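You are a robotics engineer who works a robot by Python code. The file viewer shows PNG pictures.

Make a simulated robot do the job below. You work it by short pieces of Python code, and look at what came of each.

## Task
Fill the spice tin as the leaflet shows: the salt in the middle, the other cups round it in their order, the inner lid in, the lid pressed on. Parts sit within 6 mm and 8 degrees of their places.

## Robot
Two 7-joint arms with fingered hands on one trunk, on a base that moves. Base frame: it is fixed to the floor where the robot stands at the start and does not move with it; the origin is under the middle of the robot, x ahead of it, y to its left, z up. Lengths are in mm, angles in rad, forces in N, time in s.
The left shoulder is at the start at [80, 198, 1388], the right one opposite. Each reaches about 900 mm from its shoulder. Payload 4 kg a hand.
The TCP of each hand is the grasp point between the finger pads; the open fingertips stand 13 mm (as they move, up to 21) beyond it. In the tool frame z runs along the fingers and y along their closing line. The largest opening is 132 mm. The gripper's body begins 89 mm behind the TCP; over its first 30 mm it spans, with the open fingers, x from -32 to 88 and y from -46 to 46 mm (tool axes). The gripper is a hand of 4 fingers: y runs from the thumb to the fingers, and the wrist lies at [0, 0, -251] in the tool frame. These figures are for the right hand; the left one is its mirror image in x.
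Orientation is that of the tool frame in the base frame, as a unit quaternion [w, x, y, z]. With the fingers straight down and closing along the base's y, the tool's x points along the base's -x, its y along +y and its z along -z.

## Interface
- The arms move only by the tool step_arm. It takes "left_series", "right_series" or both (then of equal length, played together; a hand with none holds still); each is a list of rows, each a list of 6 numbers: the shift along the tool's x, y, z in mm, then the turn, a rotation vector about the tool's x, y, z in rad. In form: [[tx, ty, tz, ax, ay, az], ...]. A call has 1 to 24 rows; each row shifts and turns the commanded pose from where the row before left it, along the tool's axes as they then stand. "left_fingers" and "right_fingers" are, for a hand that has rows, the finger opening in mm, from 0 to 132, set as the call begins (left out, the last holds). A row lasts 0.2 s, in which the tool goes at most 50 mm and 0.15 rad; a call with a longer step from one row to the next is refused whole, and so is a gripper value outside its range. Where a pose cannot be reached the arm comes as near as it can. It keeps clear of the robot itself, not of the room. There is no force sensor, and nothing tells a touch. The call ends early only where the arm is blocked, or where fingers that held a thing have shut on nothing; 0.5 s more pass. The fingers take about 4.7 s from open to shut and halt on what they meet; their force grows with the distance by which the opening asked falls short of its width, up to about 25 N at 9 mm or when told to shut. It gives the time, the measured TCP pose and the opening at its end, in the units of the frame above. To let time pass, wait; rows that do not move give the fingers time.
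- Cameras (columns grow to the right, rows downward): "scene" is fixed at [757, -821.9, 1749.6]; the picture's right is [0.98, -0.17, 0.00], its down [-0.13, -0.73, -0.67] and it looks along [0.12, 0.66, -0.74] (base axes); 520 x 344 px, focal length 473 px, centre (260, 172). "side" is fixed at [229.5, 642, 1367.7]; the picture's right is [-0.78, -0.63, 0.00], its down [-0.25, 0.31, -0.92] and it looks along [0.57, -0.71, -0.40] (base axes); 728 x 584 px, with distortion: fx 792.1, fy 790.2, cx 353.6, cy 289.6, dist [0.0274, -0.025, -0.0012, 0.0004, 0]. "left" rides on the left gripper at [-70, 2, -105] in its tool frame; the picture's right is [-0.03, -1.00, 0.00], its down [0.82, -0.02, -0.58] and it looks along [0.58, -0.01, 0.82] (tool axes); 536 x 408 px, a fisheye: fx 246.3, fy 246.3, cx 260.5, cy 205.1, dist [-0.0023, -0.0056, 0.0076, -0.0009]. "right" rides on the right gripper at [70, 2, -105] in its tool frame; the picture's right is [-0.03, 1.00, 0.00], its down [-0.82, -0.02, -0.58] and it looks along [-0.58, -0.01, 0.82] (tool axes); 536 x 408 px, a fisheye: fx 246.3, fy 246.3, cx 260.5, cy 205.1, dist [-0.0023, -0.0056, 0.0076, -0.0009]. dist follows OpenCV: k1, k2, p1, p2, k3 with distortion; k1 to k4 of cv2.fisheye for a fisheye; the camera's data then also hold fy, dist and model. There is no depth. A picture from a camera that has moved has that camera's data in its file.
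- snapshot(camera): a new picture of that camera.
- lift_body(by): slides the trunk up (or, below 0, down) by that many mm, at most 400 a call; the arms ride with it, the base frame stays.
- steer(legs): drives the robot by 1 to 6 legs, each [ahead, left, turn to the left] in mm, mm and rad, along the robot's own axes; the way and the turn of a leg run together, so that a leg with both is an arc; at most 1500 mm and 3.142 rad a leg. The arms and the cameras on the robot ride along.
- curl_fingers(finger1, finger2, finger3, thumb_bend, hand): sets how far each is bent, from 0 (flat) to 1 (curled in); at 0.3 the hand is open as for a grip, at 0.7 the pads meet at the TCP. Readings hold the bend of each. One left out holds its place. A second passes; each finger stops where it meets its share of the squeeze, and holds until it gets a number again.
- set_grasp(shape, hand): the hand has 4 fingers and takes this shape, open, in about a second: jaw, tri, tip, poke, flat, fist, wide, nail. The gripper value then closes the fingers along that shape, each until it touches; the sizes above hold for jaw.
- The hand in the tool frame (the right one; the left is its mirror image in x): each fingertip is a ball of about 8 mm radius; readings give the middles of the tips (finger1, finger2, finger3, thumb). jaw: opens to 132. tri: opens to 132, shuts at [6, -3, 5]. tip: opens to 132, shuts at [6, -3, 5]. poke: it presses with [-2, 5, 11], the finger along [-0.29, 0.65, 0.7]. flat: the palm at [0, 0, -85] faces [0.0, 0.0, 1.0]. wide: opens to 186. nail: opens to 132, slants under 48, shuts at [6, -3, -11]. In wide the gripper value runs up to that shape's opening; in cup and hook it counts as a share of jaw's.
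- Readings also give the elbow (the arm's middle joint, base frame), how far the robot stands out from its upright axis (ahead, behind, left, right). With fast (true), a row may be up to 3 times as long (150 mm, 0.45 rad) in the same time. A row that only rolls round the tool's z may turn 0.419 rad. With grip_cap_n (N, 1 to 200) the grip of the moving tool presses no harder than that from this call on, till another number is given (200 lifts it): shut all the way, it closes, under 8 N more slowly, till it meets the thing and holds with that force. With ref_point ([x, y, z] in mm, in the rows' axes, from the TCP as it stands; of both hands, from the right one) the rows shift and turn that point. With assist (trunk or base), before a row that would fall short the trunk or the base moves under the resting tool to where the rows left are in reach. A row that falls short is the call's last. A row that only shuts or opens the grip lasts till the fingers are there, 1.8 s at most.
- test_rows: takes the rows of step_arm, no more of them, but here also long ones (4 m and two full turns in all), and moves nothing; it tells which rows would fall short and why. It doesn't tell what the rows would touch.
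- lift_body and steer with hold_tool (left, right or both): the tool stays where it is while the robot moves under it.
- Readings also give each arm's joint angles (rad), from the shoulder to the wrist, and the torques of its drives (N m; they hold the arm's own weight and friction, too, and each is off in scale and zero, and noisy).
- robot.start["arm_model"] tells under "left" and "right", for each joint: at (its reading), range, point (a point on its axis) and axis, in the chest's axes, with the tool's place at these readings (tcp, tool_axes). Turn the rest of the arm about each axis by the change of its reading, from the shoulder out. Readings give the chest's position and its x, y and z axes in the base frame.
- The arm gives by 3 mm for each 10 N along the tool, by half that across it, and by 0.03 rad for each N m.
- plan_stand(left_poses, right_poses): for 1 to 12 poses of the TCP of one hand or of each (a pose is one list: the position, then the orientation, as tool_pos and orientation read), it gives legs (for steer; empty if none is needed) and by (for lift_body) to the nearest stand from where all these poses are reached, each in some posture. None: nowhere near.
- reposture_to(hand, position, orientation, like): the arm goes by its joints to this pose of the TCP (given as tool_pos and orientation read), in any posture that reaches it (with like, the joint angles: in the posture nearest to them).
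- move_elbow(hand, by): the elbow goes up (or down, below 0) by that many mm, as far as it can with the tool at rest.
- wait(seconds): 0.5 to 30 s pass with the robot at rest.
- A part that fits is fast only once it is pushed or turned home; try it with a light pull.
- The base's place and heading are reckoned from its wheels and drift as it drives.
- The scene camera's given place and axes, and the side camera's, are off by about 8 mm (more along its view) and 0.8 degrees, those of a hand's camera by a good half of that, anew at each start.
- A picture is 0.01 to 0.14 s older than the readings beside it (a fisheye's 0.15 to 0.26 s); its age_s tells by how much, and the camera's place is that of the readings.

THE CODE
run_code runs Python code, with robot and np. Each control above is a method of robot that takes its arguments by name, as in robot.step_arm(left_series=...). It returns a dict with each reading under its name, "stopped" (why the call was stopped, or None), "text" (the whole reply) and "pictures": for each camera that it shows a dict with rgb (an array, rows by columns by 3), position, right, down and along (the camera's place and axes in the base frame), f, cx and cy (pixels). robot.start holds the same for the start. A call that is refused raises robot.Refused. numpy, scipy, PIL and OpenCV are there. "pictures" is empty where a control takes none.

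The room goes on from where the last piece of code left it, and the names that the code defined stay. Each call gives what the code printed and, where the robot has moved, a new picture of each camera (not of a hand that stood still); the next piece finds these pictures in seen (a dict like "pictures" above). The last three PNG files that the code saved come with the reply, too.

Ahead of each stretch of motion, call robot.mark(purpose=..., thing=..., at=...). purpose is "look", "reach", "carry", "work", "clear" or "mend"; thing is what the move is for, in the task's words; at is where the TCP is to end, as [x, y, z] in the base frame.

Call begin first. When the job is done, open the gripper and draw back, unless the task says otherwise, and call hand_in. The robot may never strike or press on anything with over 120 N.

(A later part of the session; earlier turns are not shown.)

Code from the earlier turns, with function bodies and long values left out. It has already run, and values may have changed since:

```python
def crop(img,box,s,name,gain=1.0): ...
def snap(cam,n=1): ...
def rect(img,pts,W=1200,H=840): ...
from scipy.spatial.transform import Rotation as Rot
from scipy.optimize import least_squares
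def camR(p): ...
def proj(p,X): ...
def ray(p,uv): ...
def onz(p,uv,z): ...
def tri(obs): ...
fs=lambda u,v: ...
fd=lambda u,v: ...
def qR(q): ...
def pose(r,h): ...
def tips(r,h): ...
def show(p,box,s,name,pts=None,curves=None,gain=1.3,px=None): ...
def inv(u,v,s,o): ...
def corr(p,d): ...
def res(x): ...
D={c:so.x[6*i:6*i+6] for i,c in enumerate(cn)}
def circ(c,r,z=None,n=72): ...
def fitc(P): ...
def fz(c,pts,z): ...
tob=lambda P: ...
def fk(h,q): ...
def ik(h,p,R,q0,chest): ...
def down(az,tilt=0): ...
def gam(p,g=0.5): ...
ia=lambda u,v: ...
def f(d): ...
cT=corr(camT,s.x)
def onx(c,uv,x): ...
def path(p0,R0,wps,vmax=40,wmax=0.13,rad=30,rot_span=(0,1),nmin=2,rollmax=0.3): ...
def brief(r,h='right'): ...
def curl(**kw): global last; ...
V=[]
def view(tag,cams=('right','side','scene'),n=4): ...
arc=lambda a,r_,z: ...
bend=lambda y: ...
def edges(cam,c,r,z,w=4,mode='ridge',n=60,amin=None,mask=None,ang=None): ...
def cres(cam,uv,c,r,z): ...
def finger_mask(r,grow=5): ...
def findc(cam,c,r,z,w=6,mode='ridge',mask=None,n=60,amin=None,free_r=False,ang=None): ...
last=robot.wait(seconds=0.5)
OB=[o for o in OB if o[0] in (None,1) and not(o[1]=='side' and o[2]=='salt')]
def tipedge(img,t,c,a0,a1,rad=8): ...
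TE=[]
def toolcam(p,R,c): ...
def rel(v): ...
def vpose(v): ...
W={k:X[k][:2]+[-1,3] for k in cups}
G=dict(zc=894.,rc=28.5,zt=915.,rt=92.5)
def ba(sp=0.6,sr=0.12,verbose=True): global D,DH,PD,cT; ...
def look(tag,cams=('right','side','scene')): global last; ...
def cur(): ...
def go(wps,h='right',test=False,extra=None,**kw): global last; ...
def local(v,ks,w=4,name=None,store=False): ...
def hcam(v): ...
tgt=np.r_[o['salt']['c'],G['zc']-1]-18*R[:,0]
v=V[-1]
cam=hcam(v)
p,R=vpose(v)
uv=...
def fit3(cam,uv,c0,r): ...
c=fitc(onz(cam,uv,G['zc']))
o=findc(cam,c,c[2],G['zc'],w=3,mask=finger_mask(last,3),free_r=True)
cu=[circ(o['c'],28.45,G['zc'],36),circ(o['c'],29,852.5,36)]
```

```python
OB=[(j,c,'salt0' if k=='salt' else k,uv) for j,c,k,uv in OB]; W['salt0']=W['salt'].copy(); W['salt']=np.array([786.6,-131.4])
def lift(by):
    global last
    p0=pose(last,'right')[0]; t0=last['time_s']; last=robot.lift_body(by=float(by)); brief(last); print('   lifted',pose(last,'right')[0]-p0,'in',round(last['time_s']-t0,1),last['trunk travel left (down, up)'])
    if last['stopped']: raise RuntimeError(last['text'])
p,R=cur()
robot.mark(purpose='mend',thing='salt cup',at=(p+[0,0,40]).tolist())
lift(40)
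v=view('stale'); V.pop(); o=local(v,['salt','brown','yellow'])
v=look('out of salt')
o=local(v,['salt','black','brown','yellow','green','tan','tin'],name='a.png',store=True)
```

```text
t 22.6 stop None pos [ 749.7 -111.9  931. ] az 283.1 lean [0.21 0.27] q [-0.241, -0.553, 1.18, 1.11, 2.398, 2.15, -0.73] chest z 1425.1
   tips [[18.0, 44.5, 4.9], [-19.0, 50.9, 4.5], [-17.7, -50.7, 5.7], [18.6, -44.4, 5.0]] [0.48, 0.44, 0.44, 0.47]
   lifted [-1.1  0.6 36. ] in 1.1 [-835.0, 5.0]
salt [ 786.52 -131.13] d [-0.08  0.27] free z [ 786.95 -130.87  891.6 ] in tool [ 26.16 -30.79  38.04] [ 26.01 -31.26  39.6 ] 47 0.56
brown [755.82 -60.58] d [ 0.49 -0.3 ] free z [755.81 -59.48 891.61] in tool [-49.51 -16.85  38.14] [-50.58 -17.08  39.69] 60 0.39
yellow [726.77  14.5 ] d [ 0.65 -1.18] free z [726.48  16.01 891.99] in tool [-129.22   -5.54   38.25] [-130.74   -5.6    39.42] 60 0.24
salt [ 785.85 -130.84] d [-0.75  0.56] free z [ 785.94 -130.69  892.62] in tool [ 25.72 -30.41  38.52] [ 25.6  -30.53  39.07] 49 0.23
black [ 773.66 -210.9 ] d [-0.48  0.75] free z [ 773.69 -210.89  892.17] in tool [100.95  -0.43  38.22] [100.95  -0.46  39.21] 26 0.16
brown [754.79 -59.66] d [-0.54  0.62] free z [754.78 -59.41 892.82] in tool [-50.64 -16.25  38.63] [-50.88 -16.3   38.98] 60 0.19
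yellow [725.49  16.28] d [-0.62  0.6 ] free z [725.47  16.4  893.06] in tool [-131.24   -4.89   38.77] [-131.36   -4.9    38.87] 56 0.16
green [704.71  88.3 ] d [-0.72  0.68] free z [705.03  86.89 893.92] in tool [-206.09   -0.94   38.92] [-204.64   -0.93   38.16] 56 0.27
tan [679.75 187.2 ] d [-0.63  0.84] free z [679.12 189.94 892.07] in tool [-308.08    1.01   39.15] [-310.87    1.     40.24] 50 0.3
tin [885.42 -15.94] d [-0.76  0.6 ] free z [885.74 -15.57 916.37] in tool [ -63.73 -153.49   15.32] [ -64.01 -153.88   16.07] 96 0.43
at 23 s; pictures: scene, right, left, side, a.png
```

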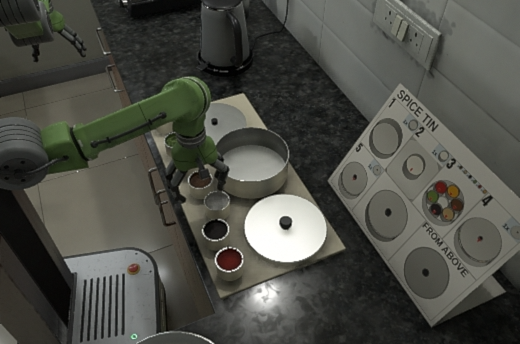

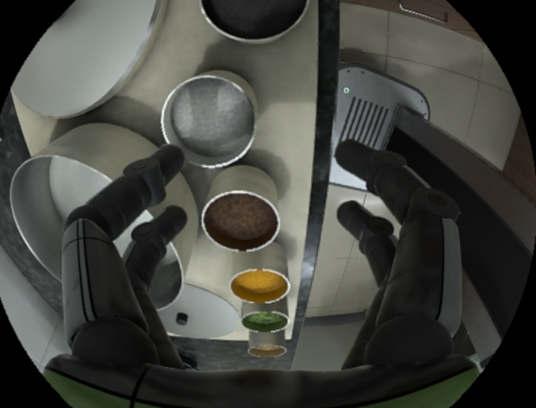

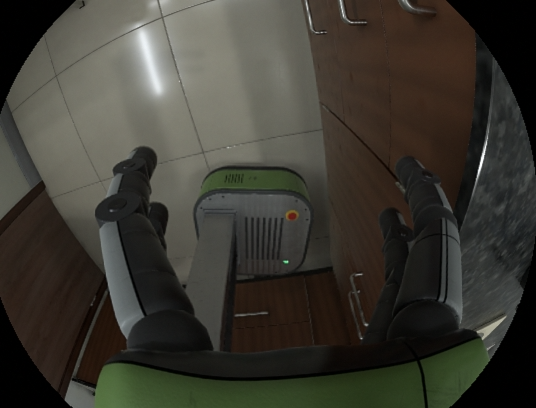

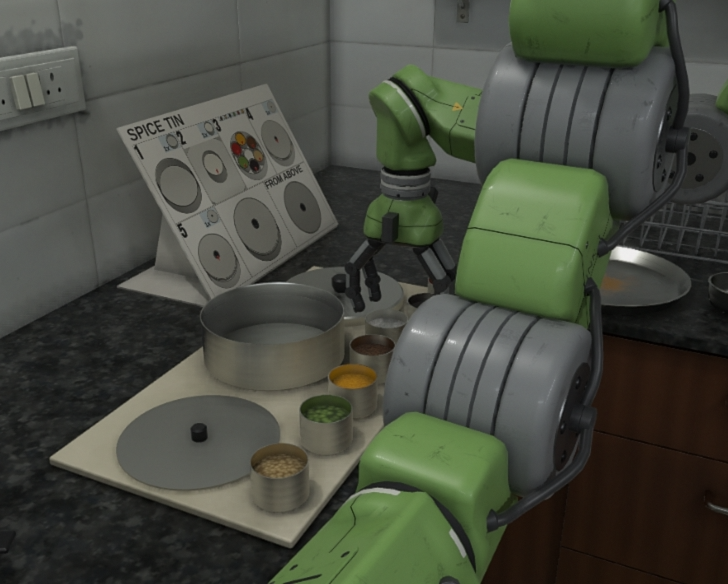

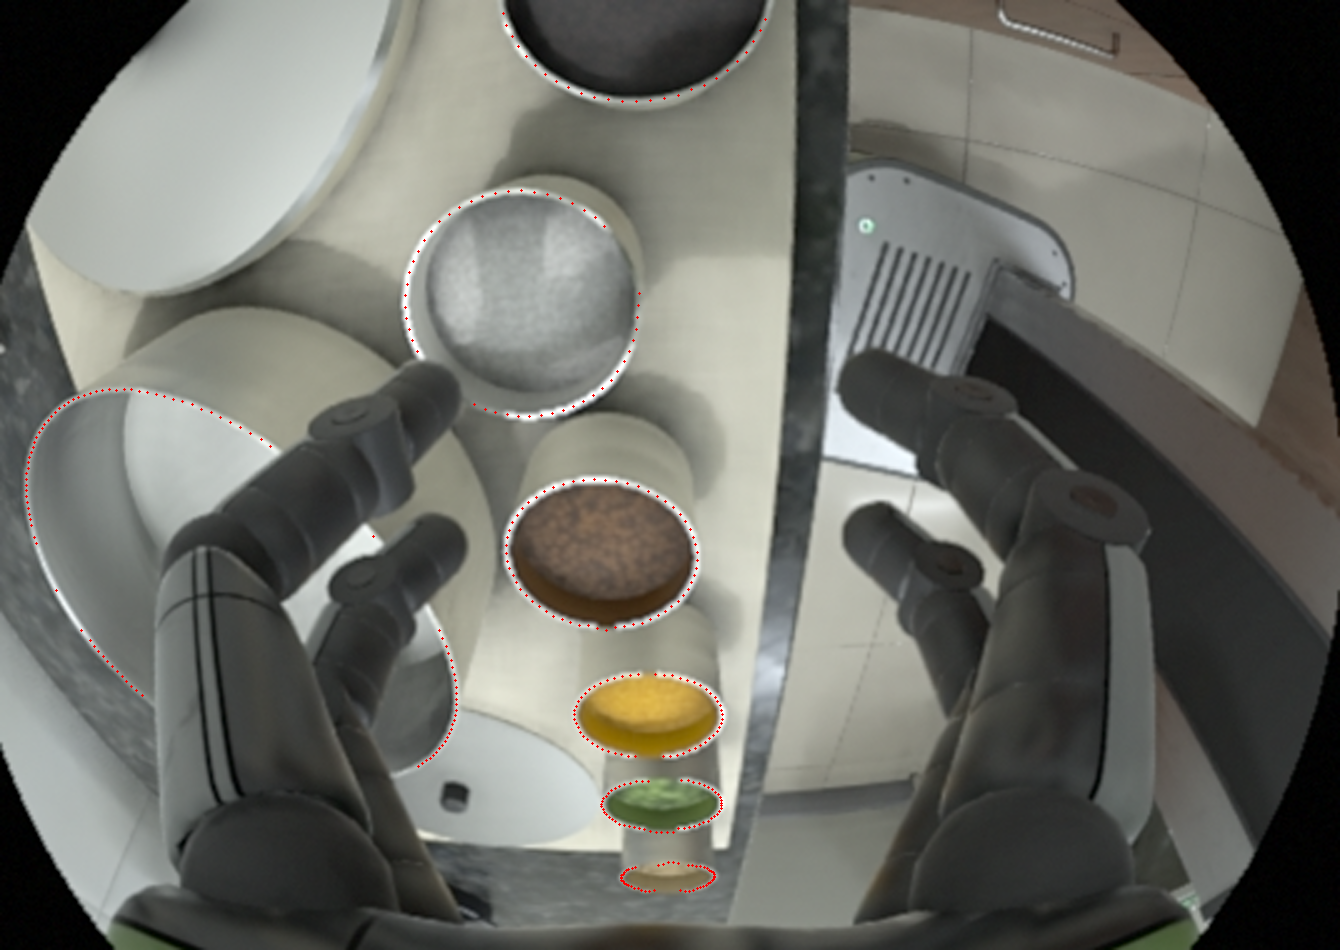

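```python
brief(last)
R=down(275); tgt=np.r_[W['salt'],968]+18*R[:,0]
robot.mark(purpose='mend',thing='salt cup',at=tgt.tolist())
go([(tgt,R)],vmax=15)
v=view('stale'); V.pop(); o=local(v,['salt','brown','yellow'],w=8)
v=look('over salt 2'); brief(last); print(vpose(v)[0]-tgt)
o=local(v,['salt','black','brown','yellow','green','tan','tin'],name='a.png',store=True)
s=ba()
```

```text
t 23.1 stop None pos [ 749.6 -112.1  931.5] az 283.1 lean [0.21 0.27] q [-0.241, -0.553, 1.182, 1.11, 2.398, 2.15, -0.73] chest z 1425.1
   tips [[18.0, 44.5, 4.9], [-19.0, 50.9, 4.5], [-17.7, -50.7, 5.7], [18.6, -44.4, 5.0]] [0.48, 0.44, 0.44, 0.47]
t 24.6 stop None pos [ 787.7 -146.8  967.9] az 275.1 lean [-0.01  0.16] q [-0.127, -0.449, 1.244, 1.012, 2.323, 2.272, -0.777] chest z 1425.1
   tips [[18.0, 44.5, 4.9], [-19.0, 50.9, 4.5], [-17.7, -50.7, 5.7], [18.6, -44.4, 5.0]] [0.48, 0.44, 0.44, 0.47]
   rows 6 err [-0.47  2.53 -0.1 ]
salt [ 789.54 -131.37] d [2.94 0.03] free z [ 789.72 -132.24  895.58] in tool [-14.68  -3.65  74.52] [-13.8   -3.75  72.1 ] 60 0.53
brown [758.77 -58.65] d [3.44 1.63] free z [759.22 -60.56 895.61] in tool [-89.83  20.59  74.76] [-87.89  20.32  72.3 ] 60 0.4
yellow [729.65  18.69] d [3.53 3.01] free z [730.55  15.42 895.8 ] in tool [-169.43   42.79   75.  ] [-166.1    42.18   72.36] 60 0.32
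t 25.1 stop None pos [ 787.3 -146.5  967.8] az 275.1 lean [-0.01  0.16] q [-0.129, -0.45, 1.244, 1.012, 2.323, 2.271, -0.777] chest z 1425.1
   tips [[18.0, 44.5, 4.9], [-19.0, 50.9, 4.5], [-17.7, -50.7, 5.7], [18.6, -44.4, 5.0]] [0.48, 0.44, 0.44, 0.47]
[-1.3   3.07 -0.44]
salt [ 786.13 -130.24] d [-0.47  1.16] free z [ 786.12 -130.15  892.94] in tool [-15.82  -0.64  74.44] [-15.92  -0.65  74.66] 60 0.12
black [ 773.89 -210.15] d [-0.25  1.5 ] free z [ 773.89 -210.15  893.15] in tool [62.68 18.63 74.22] [62.68 18.64 74.23] 58 0.24
brown [754.94 -58.92] d [-0.39  1.36] free z [754.94 -58.93 893.17] in tool [-89.63  24.09  74.63] [-89.62  24.09  74.61] 60 0.16
yellow [725.45  16.95] d [-0.67  1.27] free z [725.35  17.3  892.88] in tool [-167.82   46.73   74.82] [-168.18   46.8    75.11] 58 0.18
green [704.56  88.94] d [-0.87  1.31] free z [704.97  87.51 894.01] in tool [-241.38   61.15   75.01] [-239.93   60.86   74.16] 59 0.25
tan [679.63 188.02] d [-0.75  1.66] free z [679.84 187.25 893.5 ] in tool [-342.28   77.18   75.28] [-341.5    77.04   74.93] 51 0.27
tin [885.58 -14.72] d [-0.6   1.83] free z [885.61 -15.17 917.48] in tool [-122.13 -109.97   50.83] [-121.68 -109.96   50.46] 75 0.26
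cost 119.18725067668785 1332 cam [  65.12    1.94 -100.65] [ 0.39  0.13 -0.28] [0.23 0.18 0.22] {'zc': 893.23, 'rc': 28.43, 'zt': 917.34, 'rt': 92.16} [0.56 0.1  0.55 0.34]
{'black': [774.0, -211.0], 'brown': [755.1, -59.7], 'green': [705.1, 88.0], 'red': [792.9, -290.6], 'salt': [786.3, -131.0], 'salt0': [755.1, -131.3], 'tan': [680.1, 186.8], 'tin': [885.8, -16.0], 'yellow': [725.8, 16.1]}
0 [-0.39 -0.15 -0.08] [ 0.    0.   -0.01]
1 [ 1.1   1.35 -0.54] [0.1  0.04 0.02]
3 [-0.68 -0.17  0.48] [ 0.09 -0.03  0.  ]
4 [-0.17  0.12  0.03] [ 0.07 -0.01 -0.01]
5 [ 0.14 -0.11  0.12] [ 0.01 -0.15  0.01]
6 [ 0.19 -0.68 -0.  ] [-0.03  0.08 -0.04]
at 25 s; pictures: scene, right, side, a.png
```

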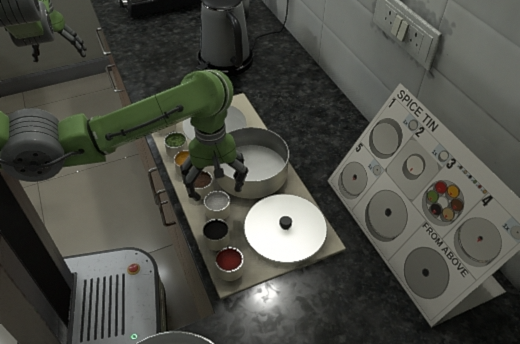

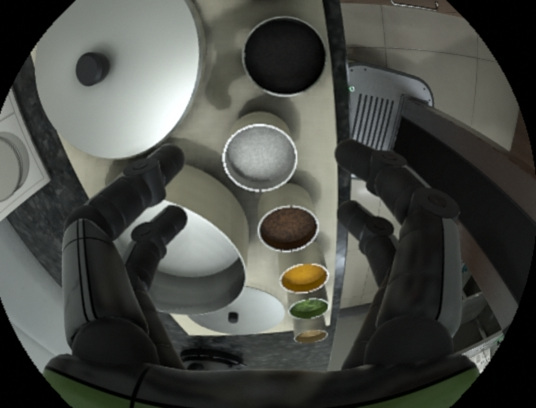

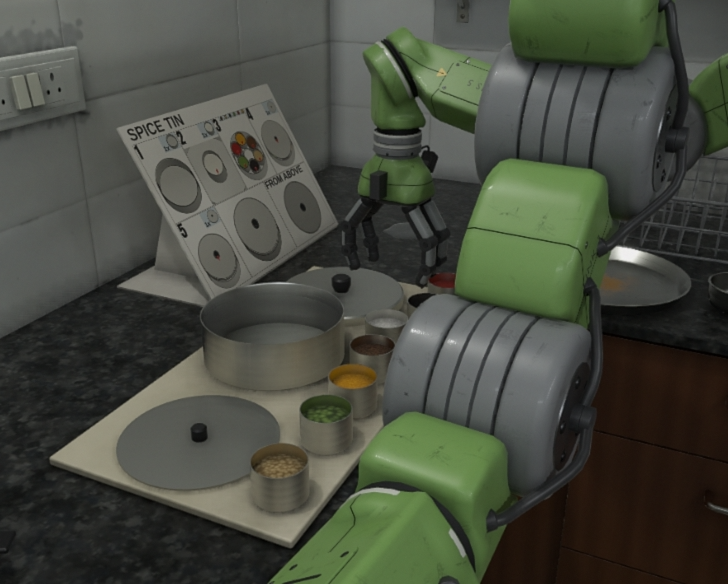

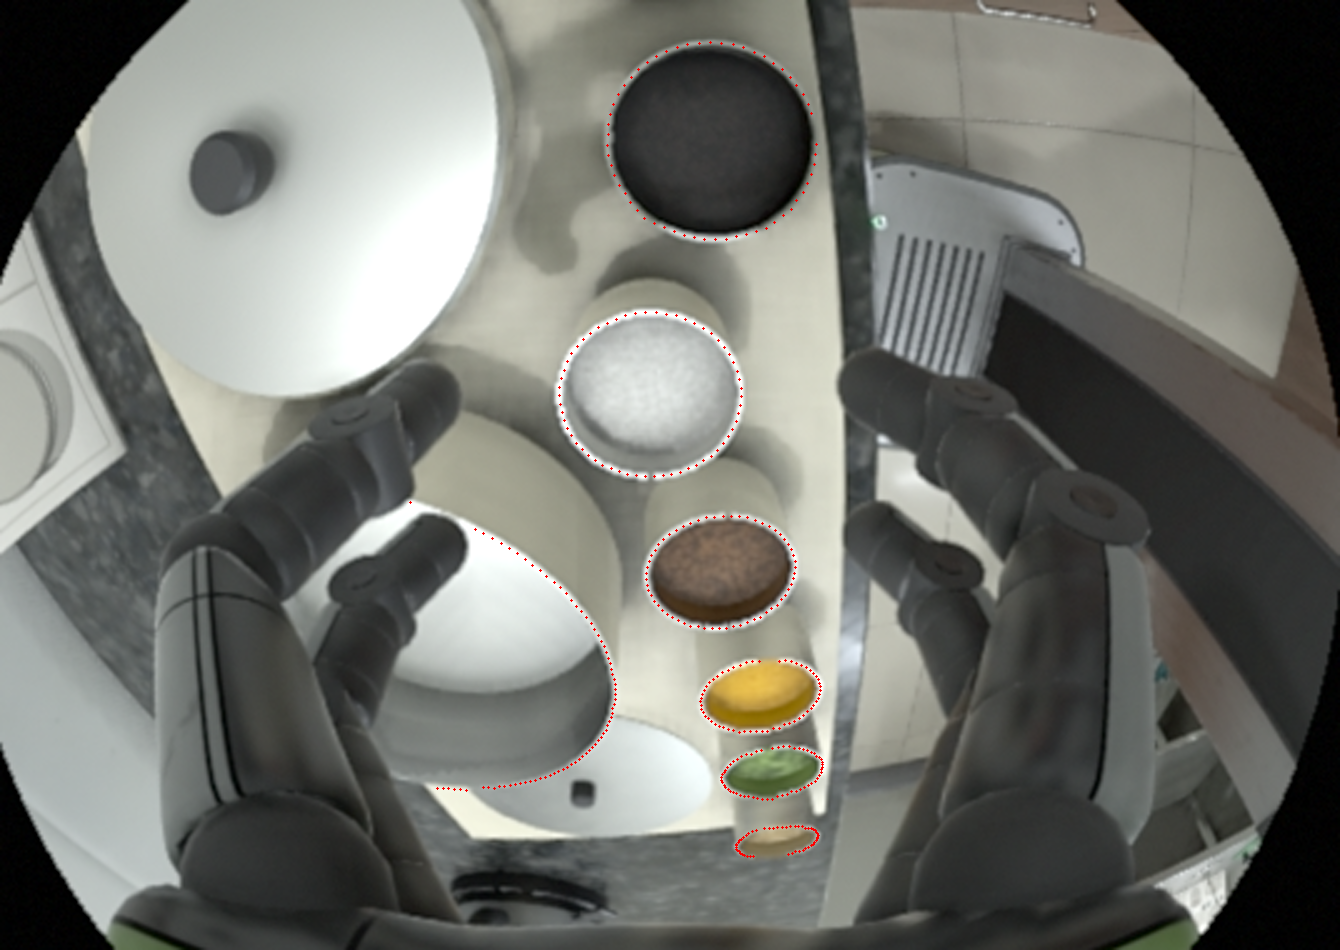

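```python
def nudge(d,rot=(0,0,0),n=2):
    "d, rot in the base frame"
    global last
    p,R=pose(last,'right'); row=np.r_[R.T@np.array(d,float),R.T@np.array(rot,float)]/n
    last=robot.step_arm(right_series=[row.tolist()]*n+[[0]*6]); brief(last); print('   nudged',pose(last,'right')[0]-p,'of',np.array(d))
    if last['stopped']: raise RuntimeError(last['text'])
p,R=cur()
robot.mark(purpose='reach',thing='salt cup',at=(p+2.2*R[:,0]+[0,0,-75]).tolist())
nudge(2.2*R[:,0]-0.6*R[:,1])
lift(-76)
v=look('at salt 2'); brief(last)
o=local(v,['salt','black','brown','yellow','green','tin'],name='a.png',store=True)
```

```text
t 25.8 stop None pos [ 788.8 -150.5  967.5] az 275.2 lean [-0.01  0.16] q [-0.119, -0.443, 1.244, 1.007, 2.323, 2.272, -0.789] chest z 1425.1
   tips [[18.0, 44.5, 4.9], [-19.0, 50.9, 4.5], [-17.7, -50.7, 5.7], [18.6, -44.4, 5.0]] [0.48, 0.44, 0.44, 0.47]
   nudged [ 1.5 -4.  -0.3] of [ 0.79 -2.14 -0.01]
t 27.3 stop None pos [ 789.4 -151.3  891.7] az 275.1 lean [-0.01  0.16] q [-0.119, -0.443, 1.241, 1.007, 2.325, 2.269, -0.787] chest z 1352.1
   tips [[18.0, 44.5, 4.9], [-19.0, 50.9, 4.5], [-17.7, -50.7, 5.7], [18.6, -44.4, 5.0]] [0.48, 0.44, 0.44, 0.47]
   lifted [  0.6  -0.8 -75.8] in 1.5 [-759.0, 81.0]
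t 27.8 stop None pos [ 789.4 -151.1  891.5] az 275.2 lean [-0.01  0.16] q [-0.119, -0.442, 1.241, 1.007, 2.325, 2.267, -0.785] chest z 1352.1
   tips [[18.0, 44.5, 4.9], [-19.0, 50.9, 4.5], [-17.7, -50.7, 5.7], [18.6, -44.4, 5.0]] [0.48, 0.44, 0.44, 0.47]
salt [ 786.4  -131.25] d [ 0.14 -0.27] free z [ 786.37 -130.84  892.59] in tool [-20.09   1.12  -1.36] [-20.51   1.11  -0.72] 60 0.3
black [ 774.1  -210.88] d [0.14 0.08] free z [ 774.11 -210.94  892.51] in tool [58.11 20.51 -1.57] [58.17 20.5  -0.85] 47 0.5
brown [755.34 -60.31] d [ 0.23 -0.57] free z [755.15 -59.53 892.67] in tool [-93.54  25.71  -1.16] [-94.32  25.83  -0.6 ] 60 0.2
yellow [725.89  15.22] d [ 0.04 -0.88] free z [725.7   15.88 892.92] in tool [-171.4    48.27   -0.95] [-172.07   48.4    -0.64] 60 0.28
green [705.69  86.92] d [ 0.56 -1.1 ] free z [704.32  92.77 891.04] in tool [-244.62   61.97   -0.75] [-250.56   62.8     1.46] 19 0.34
tin [885.51 -16.45] d [-0.31 -0.49] free z [885.79 -15.94 916.8 ] in tool [-125.63 -107.86  -25.22] [-126.1  -108.19  -24.68] 71 0.38
at 28 s; pictures: scene, right, left, side, a.png
```

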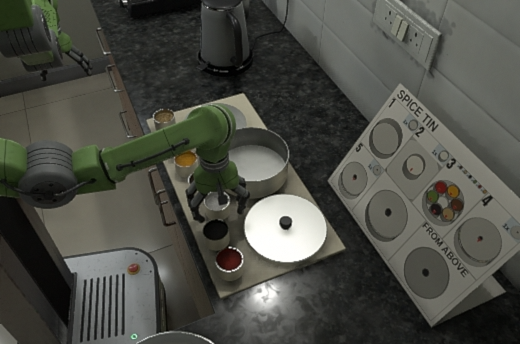

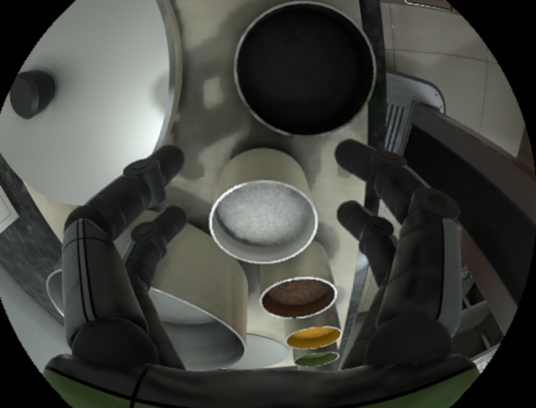

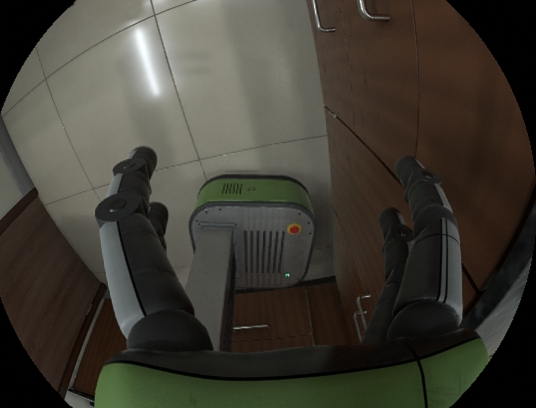

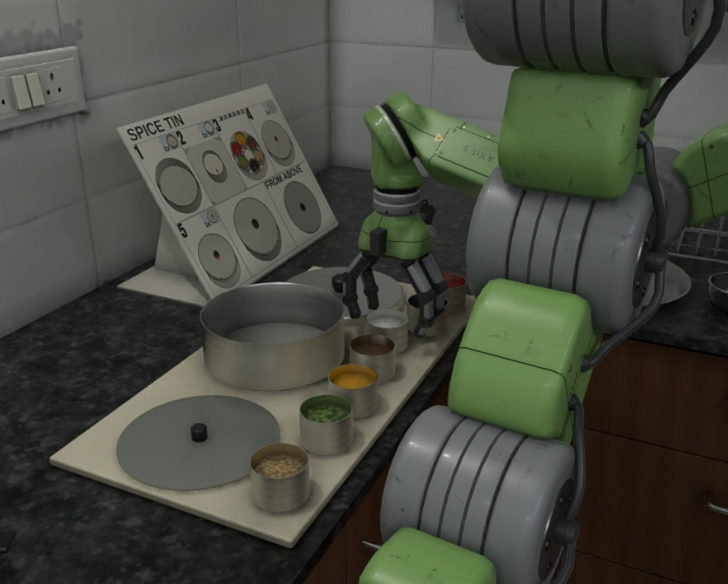

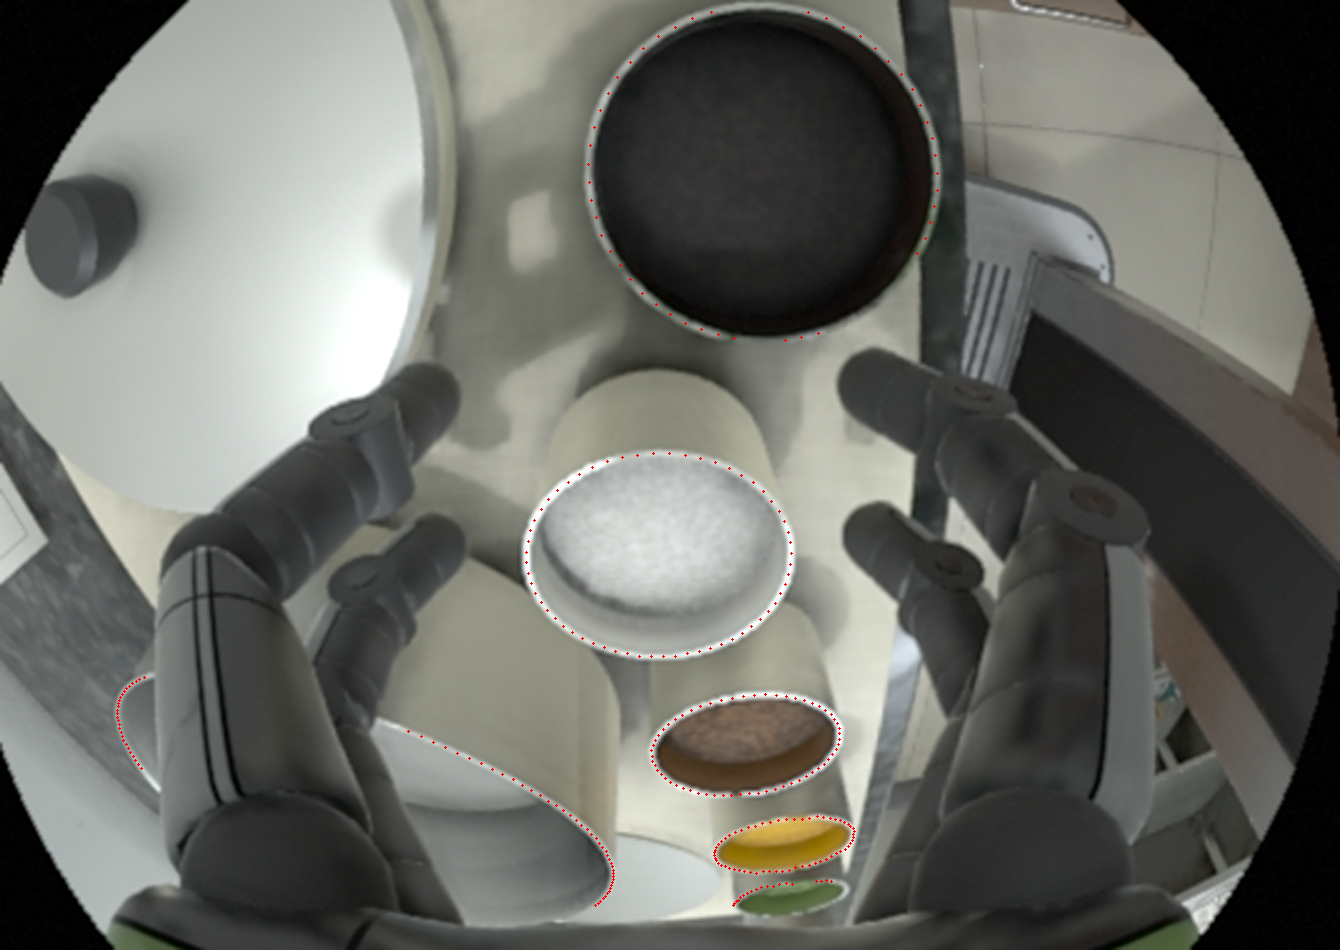

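```python
import re,ast,time
rng=np.random.default_rng(0)
def cmdpose(n=10):
    p,R=pose(last,'right'); T=np.array(last['right_fingertips']); A=[];B=[]
    for i in range(n):
        d=rng.uniform(-1,1,3)*[90,90,40]; t=robot.test_rows(right_series=[[*d,0,0,0]])['text']
        m=re.search(r'right fingertips[^\[]*(\[\[.*?\]\])',t)
        if m: A+=list(T+d); B+=ast.literal_eval(m.group(1))
    A=np.array(A);B=np.array(B); Q=Rot.align_vectors(B-B.mean(0),A-A.mean(0))[0].as_matrix(); t=B.mean(0)-Q@A.mean(0)
    return t,Q,np.std(B-A@Q.T-t)
t0=time.time(); pc,Rc,e=cmdpose(); print(pc,np.degrees(np.arctan2(Rc[1,0],Rc[0,0]))%360,np.degrees(Rc[:2,2]),e,time.time()-t0)
p,R=cur(); print(p,np.degrees(np.arctan2(R[1,0],R[0,0]))%360,np.degrees(R[:2,2]))
```

```text
[ 789.22 -150.74  892.27] 275.0623553659737 [0.14 0.14] 0.5095126059532827 0.6955177783966064
[ 789.32 -151.16  891.81] 275.13839268759676 [-0.03  0.15]
at 28 s; pictures: scene, side
```

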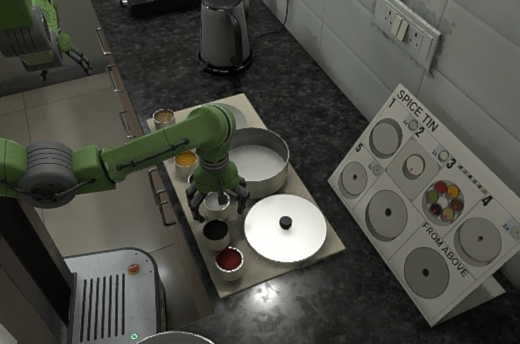

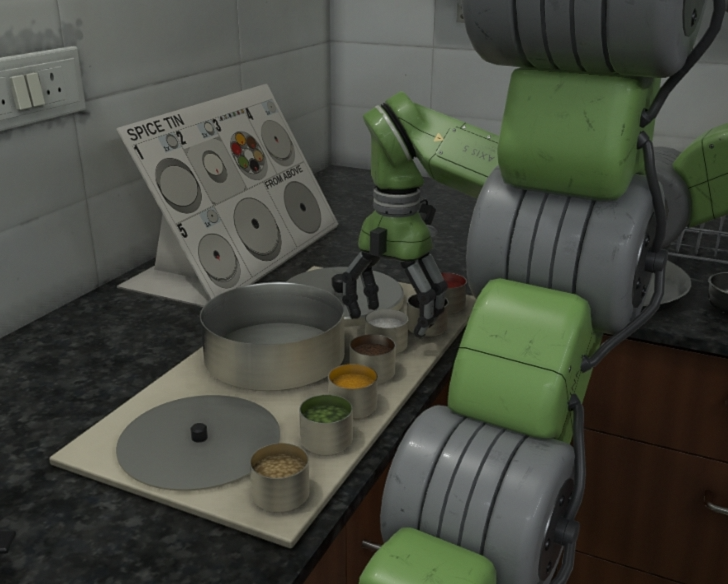

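```python
p,R=cur(); d=-2.3*R[:,0]+1.0*R[:,1]
robot.mark(purpose='reach',thing='salt cup',at=(p+d).tolist())
nudge(d)
v=look('at salt 3'); brief(last); print(cmdpose()[0],cur()[0])
o=local(v,['salt','black','brown'])
```

```text
t 28.5 stop None pos [ 789.3 -147.6  892.2] az 275.1 lean [-0.01  0.16] q [-0.126, -0.447, 1.243, 1.011, 2.323, 2.271, -0.78] chest z 1352.1
   tips [[18.0, 44.5, 4.9], [-19.0, 50.9, 4.5], [-17.7, -50.7, 5.7], [18.6, -44.4, 5.0]] [0.48, 0.44, 0.44, 0.47]
   nudged [-0.1  3.5  0.7] of [-1.2   2.2   0.01]
t 29.0 stop None pos [ 789.4 -147.6  892.1] az 275.2 lean [-0.01  0.16] q [-0.124, -0.445, 1.243, 1.011, 2.323, 2.271, -0.782] chest z 1352.1
   tips [[18.0, 44.5, 4.9], [-19.0, 50.9, 4.5], [-17.7, -50.7, 5.7], [18.6, -44.4, 5.0]] [0.48, 0.44, 0.44, 0.47]
[ 788.12 -148.38  892.21] [ 788.6  -148.17  891.99]
salt [ 786.67 -130.73] d [0.41 0.25] free z [ 786.64 -130.29  892.52] in tool [-17.54   0.36  -1.19] [-17.98   0.35  -0.48] 59 0.33
black [ 774.4  -210.53] d [0.44 0.43] free z [ 774.42 -210.38  892.33] in tool [60.83 19.74 -1.42] [60.68 19.71 -0.52] 38 0.55
brown [755.66 -59.89] d [ 0.56 -0.15] free z [755.48 -59.1  892.62] in tool [-90.88  24.89  -0.95] [-91.69  24.99  -0.34] 60 0.3
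at 29 s; pictures: scene, side
```

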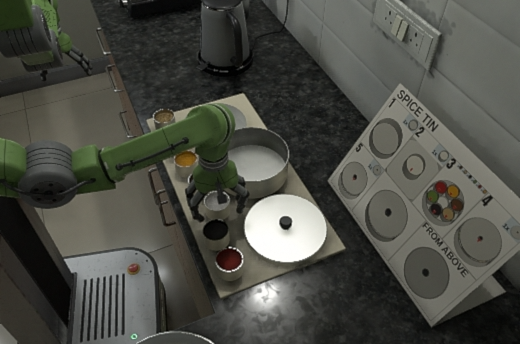

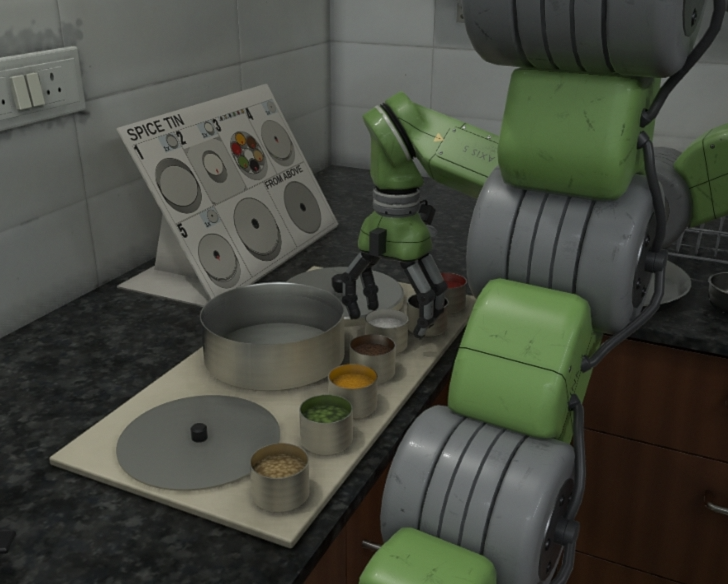

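```python
def held(v,pair,name=None,z0=-0.5):
    c=dict(cT); c['rgb']=v['right']['rgb']; x=18 if pair=='A' else -18
    # work in a frame with z up: flip y and z of the tool frame
    F=np.diag([1.,-1,-1]); c=toolcam(np.zeros(3),F,c)
    m=np.zeros((408,536),np.uint8)
    o=findc(c,[x,0],G['rc'],-z0,w=7,mask=m,free_r=True,amin=8); cc,tl,sd_=fit3(c,o['uv'],np.r_[o['c'],-z0],G['rc'])
    s=least_squares(lambda x:cres(c,o['uv'],x,G['rc'],x[2]),cc,loss='cauchy',f_scale=0.4)
    print('held rim centre in tool',F@cc,'tilt of its up axis (tool x,y)',tl*[1,-1],'sd %.2f'%sd_,len(o['uv']),'level fit',F@s.x)
    if name: show(gam(c,0.7),(130,70,400,310),5,name,px=o['uv'],gain=1.15)
    return F@cc,tl*[1,-1]
held(V[-1],'B')
curl(finger2=bend(32),finger3=bend(32))
v=view('salt gripped'); held(v,'B','a.png')
```

```text
held rim centre in tool [-17.91   0.34  -0.54] tilt of its up axis (tool x,y) [-0.32  0.07] sd 0.07 59 level fit [-18.05   0.33  -0.34]
t 30.3 stop None pos [ 789.3 -147.6  892.1] az 275.2 lean [-0.01  0.16] q [-0.124, -0.447, 1.243, 1.011, 2.323, 2.271, -0.782] chest z 1352.1
   tips [[18.0, 44.5, 4.9], [-18.2, 33.9, 6.0], [-17.6, -33.7, 5.1], [19.7, -45.1, 5.0]] [0.48, 0.54, 0.54, 0.48]
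held rim centre in tool [-17.95   0.01  -0.47] tilt of its up axis (tool x,y) [-0.35  0.1 ] sd 0.06 59 level fit [-18.1   -0.    -0.26]
at 30 s; pictures: scene, side, a.png
```

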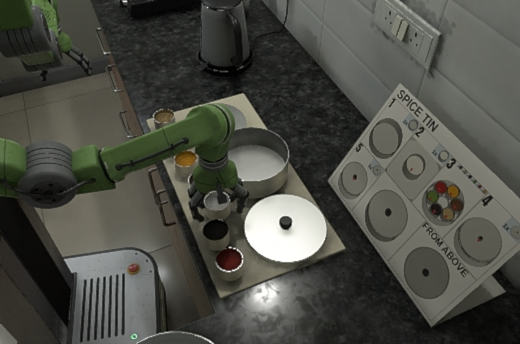

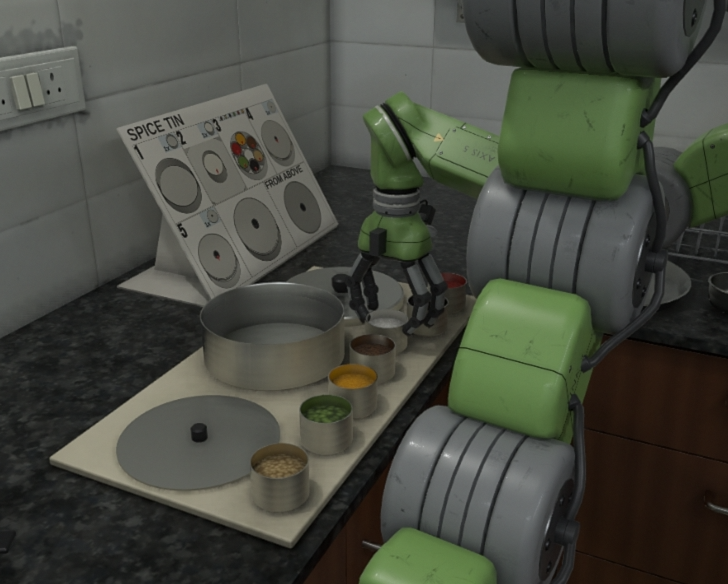

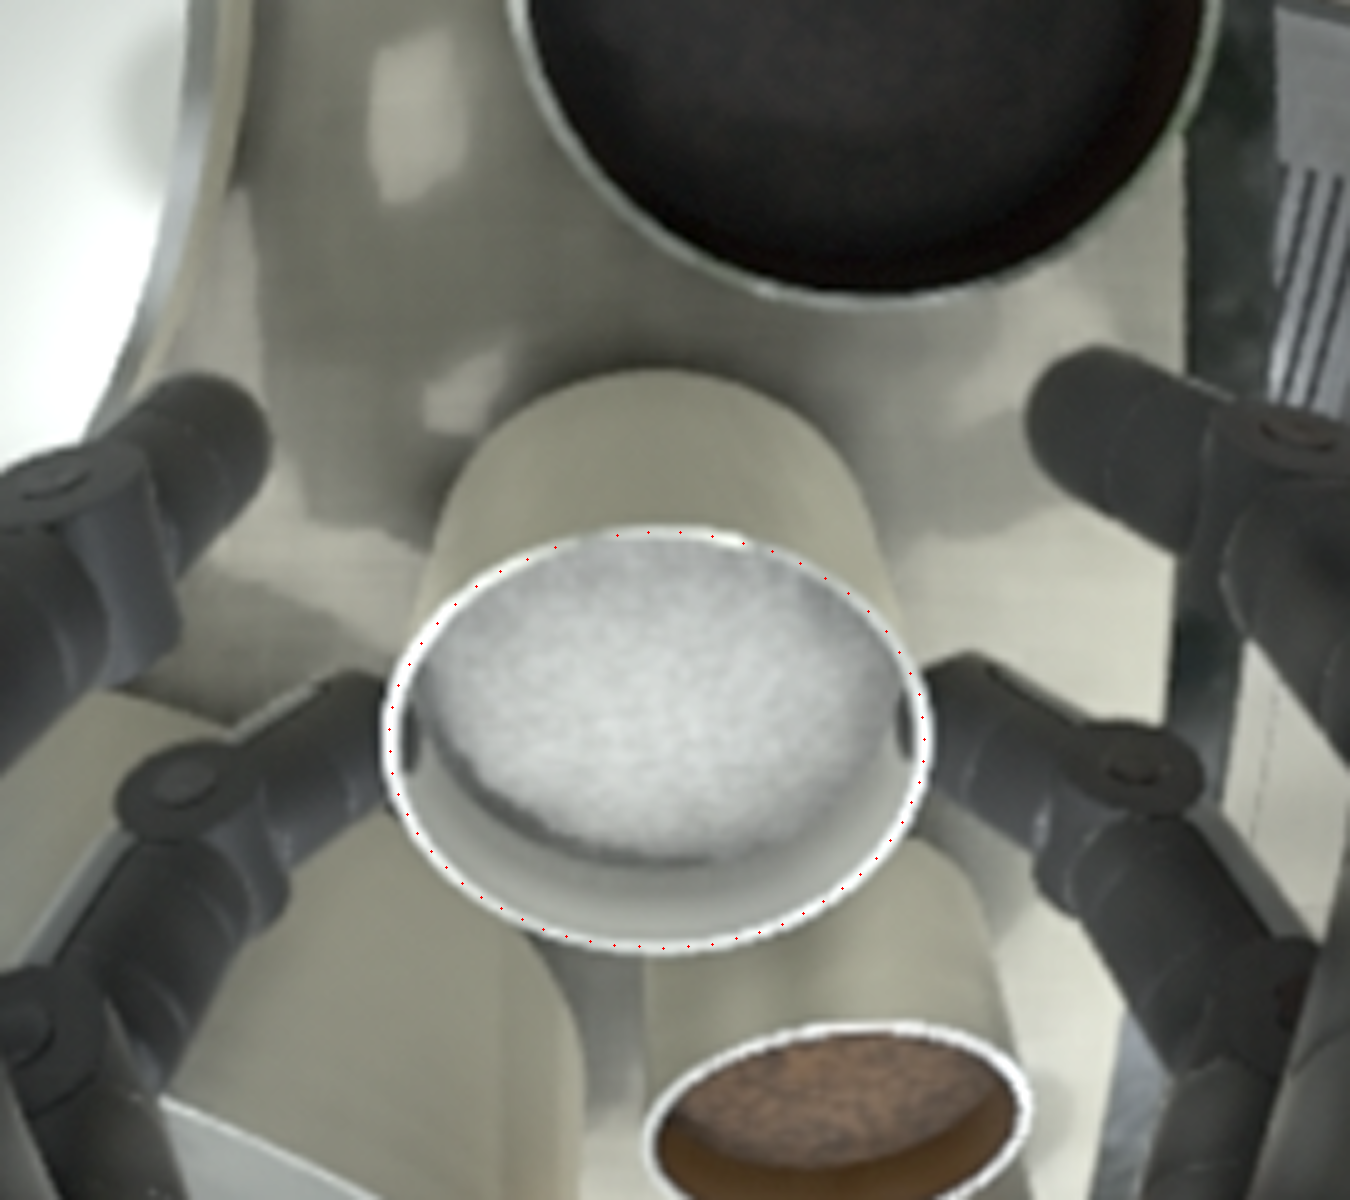

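```python
zpick=cur()[0][2]
robot.mark(purpose='carry',thing='salt cup',at=[886,-34,893])
lift(77)
v=view('salt lifted'); held(v,'B','a.png')
```

```text
t 31.7 stop None pos [ 789.  -148.1  968.4] az 275.1 lean [-0.01  0.16] q [-0.124, -0.449, 1.25, 1.005, 2.325, 2.267, -0.78] chest z 1426.8
   tips [[18.0, 44.5, 4.9], [-18.2, 33.9, 6.0], [-17.6, -33.7, 5.1], [19.7, -45.1, 5.0]] [0.48, 0.54, 0.54, 0.48]
   lifted [-0.3 -0.5 76.3] in 1.4 [-836.0, 4.0]
held rim centre in tool [-18.03  -0.08  -0.46] tilt of its up axis (tool x,y) [0.07 0.27] sd 0.10 59 level fit [-17.98  -0.1   -0.52]
at 32 s; pictures: scene, right, left, side, a.png
```

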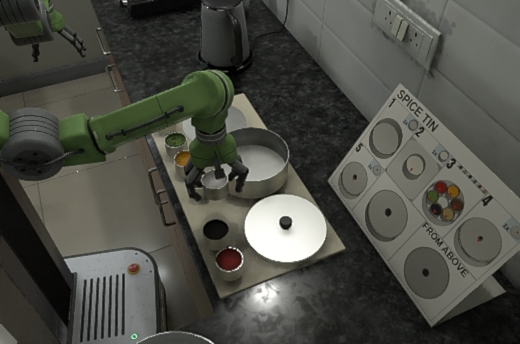

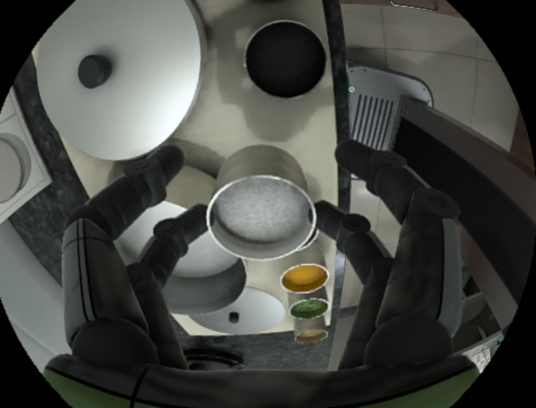

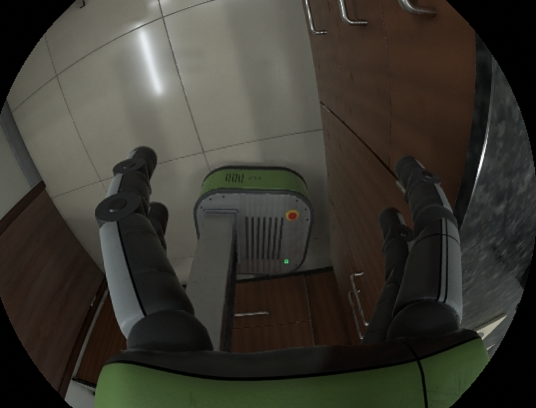

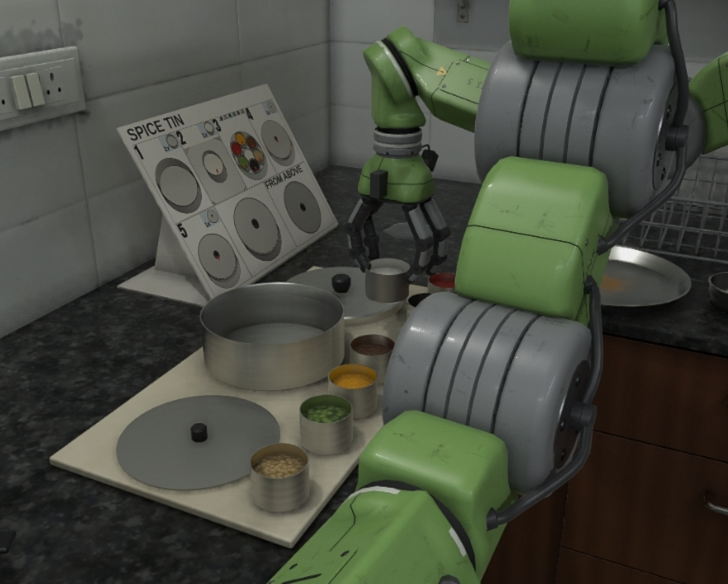

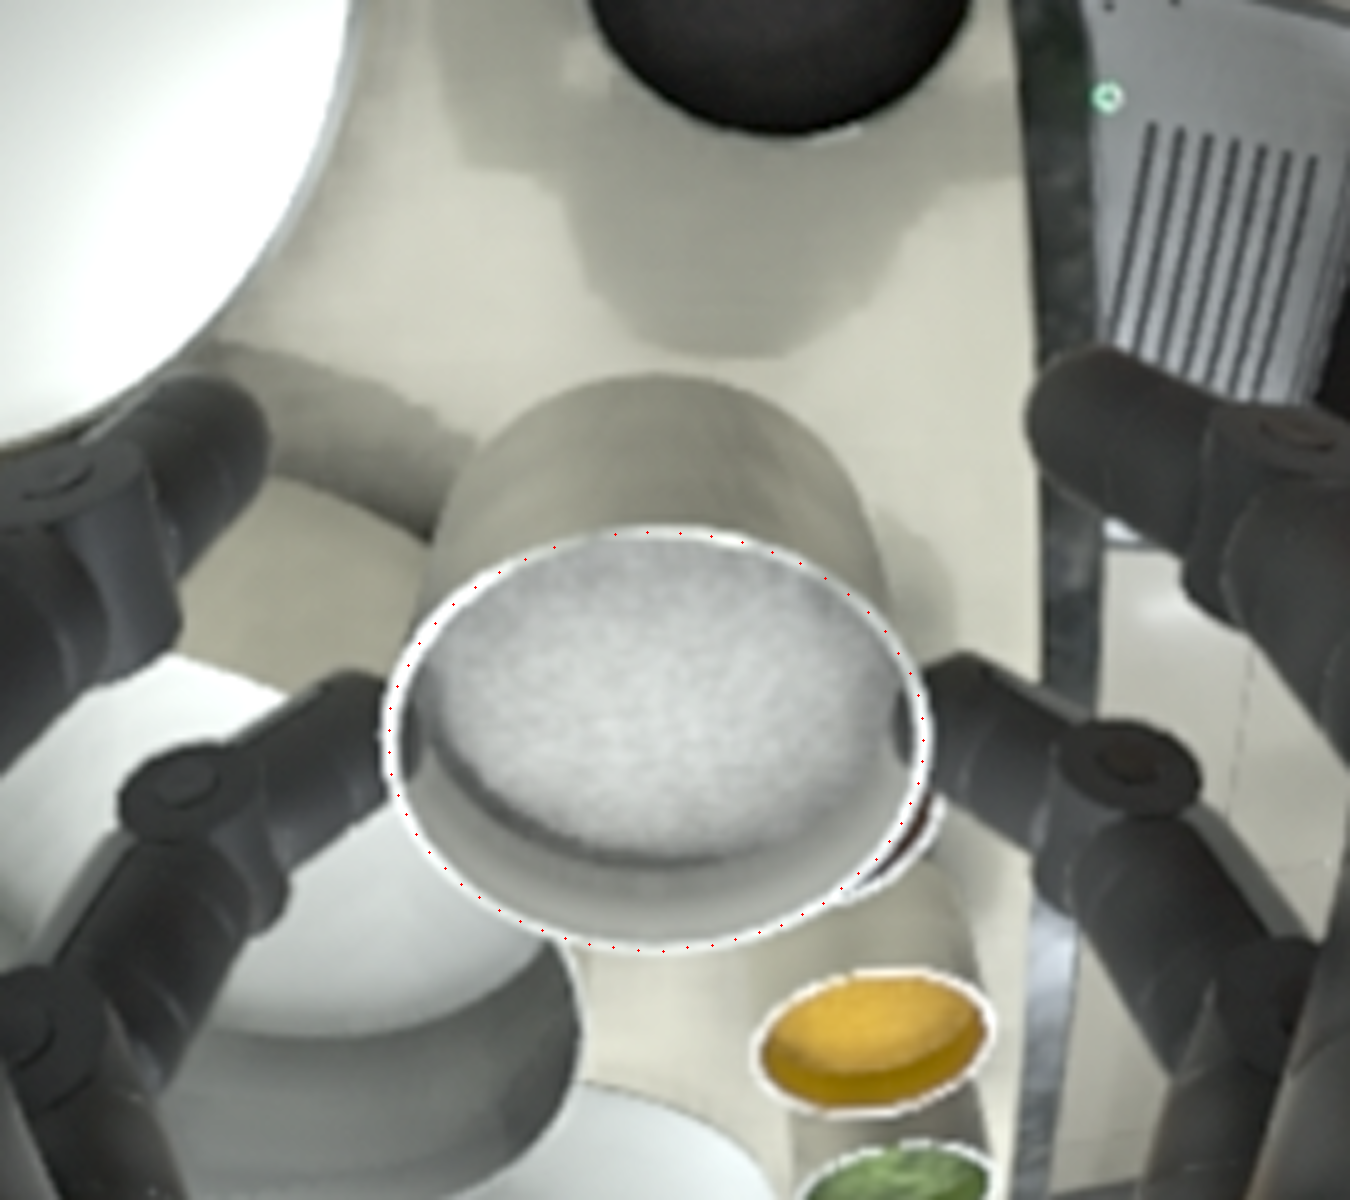

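```python
def go(wps,test=False,tail=2,**kw):
    global last
    h='right'; p,R,_=cmdpose(14); rows=path(p,R,wps,**kw)
    tr=rows if len(rows)<=24 else path(p,R,wps,**{**kw,'vmax':200,'wmax':1,'nmin':24})
    t=robot.test_rows(right_series=tr.tolist())['text']
    if test: print(len(rows),t); return
    if not t.startswith('every row'): raise RuntimeError(t)
    rows=np.r_[rows,np.zeros((tail,6))]
    for i in range(0,len(rows),24):
        last=robot.step_arm(right_series=rows[i:i+24].tolist())
        if last['stopped'] or 'short' in last['text'] or 'blocked' in last['text']: brief(last,h); raise RuntimeError(last['text'])
    brief(last,h); e=pose(last,h)[0]-np.array(wps[-1][0]); print('   rows',len(rows),'err',e)
    if np.linalg.norm(e)>8: raise RuntimeError('off target')
    return last
def arcpath(tgt,R,up=16):
    p=cur()[0]; d=tgt-p; L=np.linalg.norm(d[:2]); f=min(0.3,18/L)
    return [(p+d*f+[0,0,up],None),(p+d*(1-min(0.3,35/L))+[0,0,up],None),(tgt,R)]
R=down(255); tgt=np.r_[W['tin'],968.5]+18*R[:,0]
robot.mark(purpose='carry',thing='salt cup',at=[*tgt[:2],893])
go(arcpath(tgt,R),vmax=18)
v=look('salt over tin'); brief(last); print(cmdpose()[0]-tgt,cur()[0]-tgt); held(v,'B')
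o=local(v,['tin','brown','yellow','green'],name='a.png',store=True)
```

```text
t 34.8 stop None pos [881.  -34.  968.9] az 255.2 lean [-0.3  0.2] q [-0.33, 0.159, 0.846, 0.742, 2.384, 2.178, -0.171] chest z 1426.7
   tips [[18.0, 44.5, 4.9], [-18.2, 33.9, 6.0], [-17.6, -33.7, 5.1], [19.7, -45.1, 5.0]] [0.48, 0.54, 0.54, 0.48]
   rows 13 err [-0.16 -0.65  0.4 ]
t 35.3 stop None pos [880.6 -33.2 969.5] az 255.1 lean [-0.23  0.11] q [-0.33, 0.157, 0.85, 0.742, 2.382, 2.182, -0.173] chest z 1426.7
   tips [[18.0, 44.5, 4.9], [-18.2, 33.9, 6.0], [-17.6, -33.7, 5.1], [19.7, -45.1, 5.0]] [0.48, 0.54, 0.54, 0.48]
[ 0.27 -0.38 -0.05] [-0.74 -0.35  0.46]
held rim centre in tool [-17.92  -0.08  -0.54] tilt of its up axis (tool x,y) [-0.13  0.23] sd 0.08 59 level fit [-17.97  -0.1   -0.47]
tin [886.21 -15.14] d [0.39 0.82] free z [886.28 -15.07 918.37] in tool [-19.36  -1.08  51.64] [-19.44  -1.13  50.6 ] 106 0.53
brown [754.87 -58.49] d [-0.24  1.24] free z [755.55 -58.81 894.6 ] in tool [ 56.18 114.69  76.18] [ 56.31 113.96  74.81] 57 0.34
yellow [725.37  17.72] d [-0.47  1.61] free z [725.9   17.34 893.91] in tool [ -9.95 162.7   76.48] [ -9.72 162.1   75.8 ] 52 0.14
green [704.39  89.74] d [-0.74  1.71] free z [703.22  90.79 892.08] in tool [-74.2  201.41  76.74] [-74.93 202.8   77.89] 20 0.1
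at 35 s; pictures: scene, right, side, a.png
```

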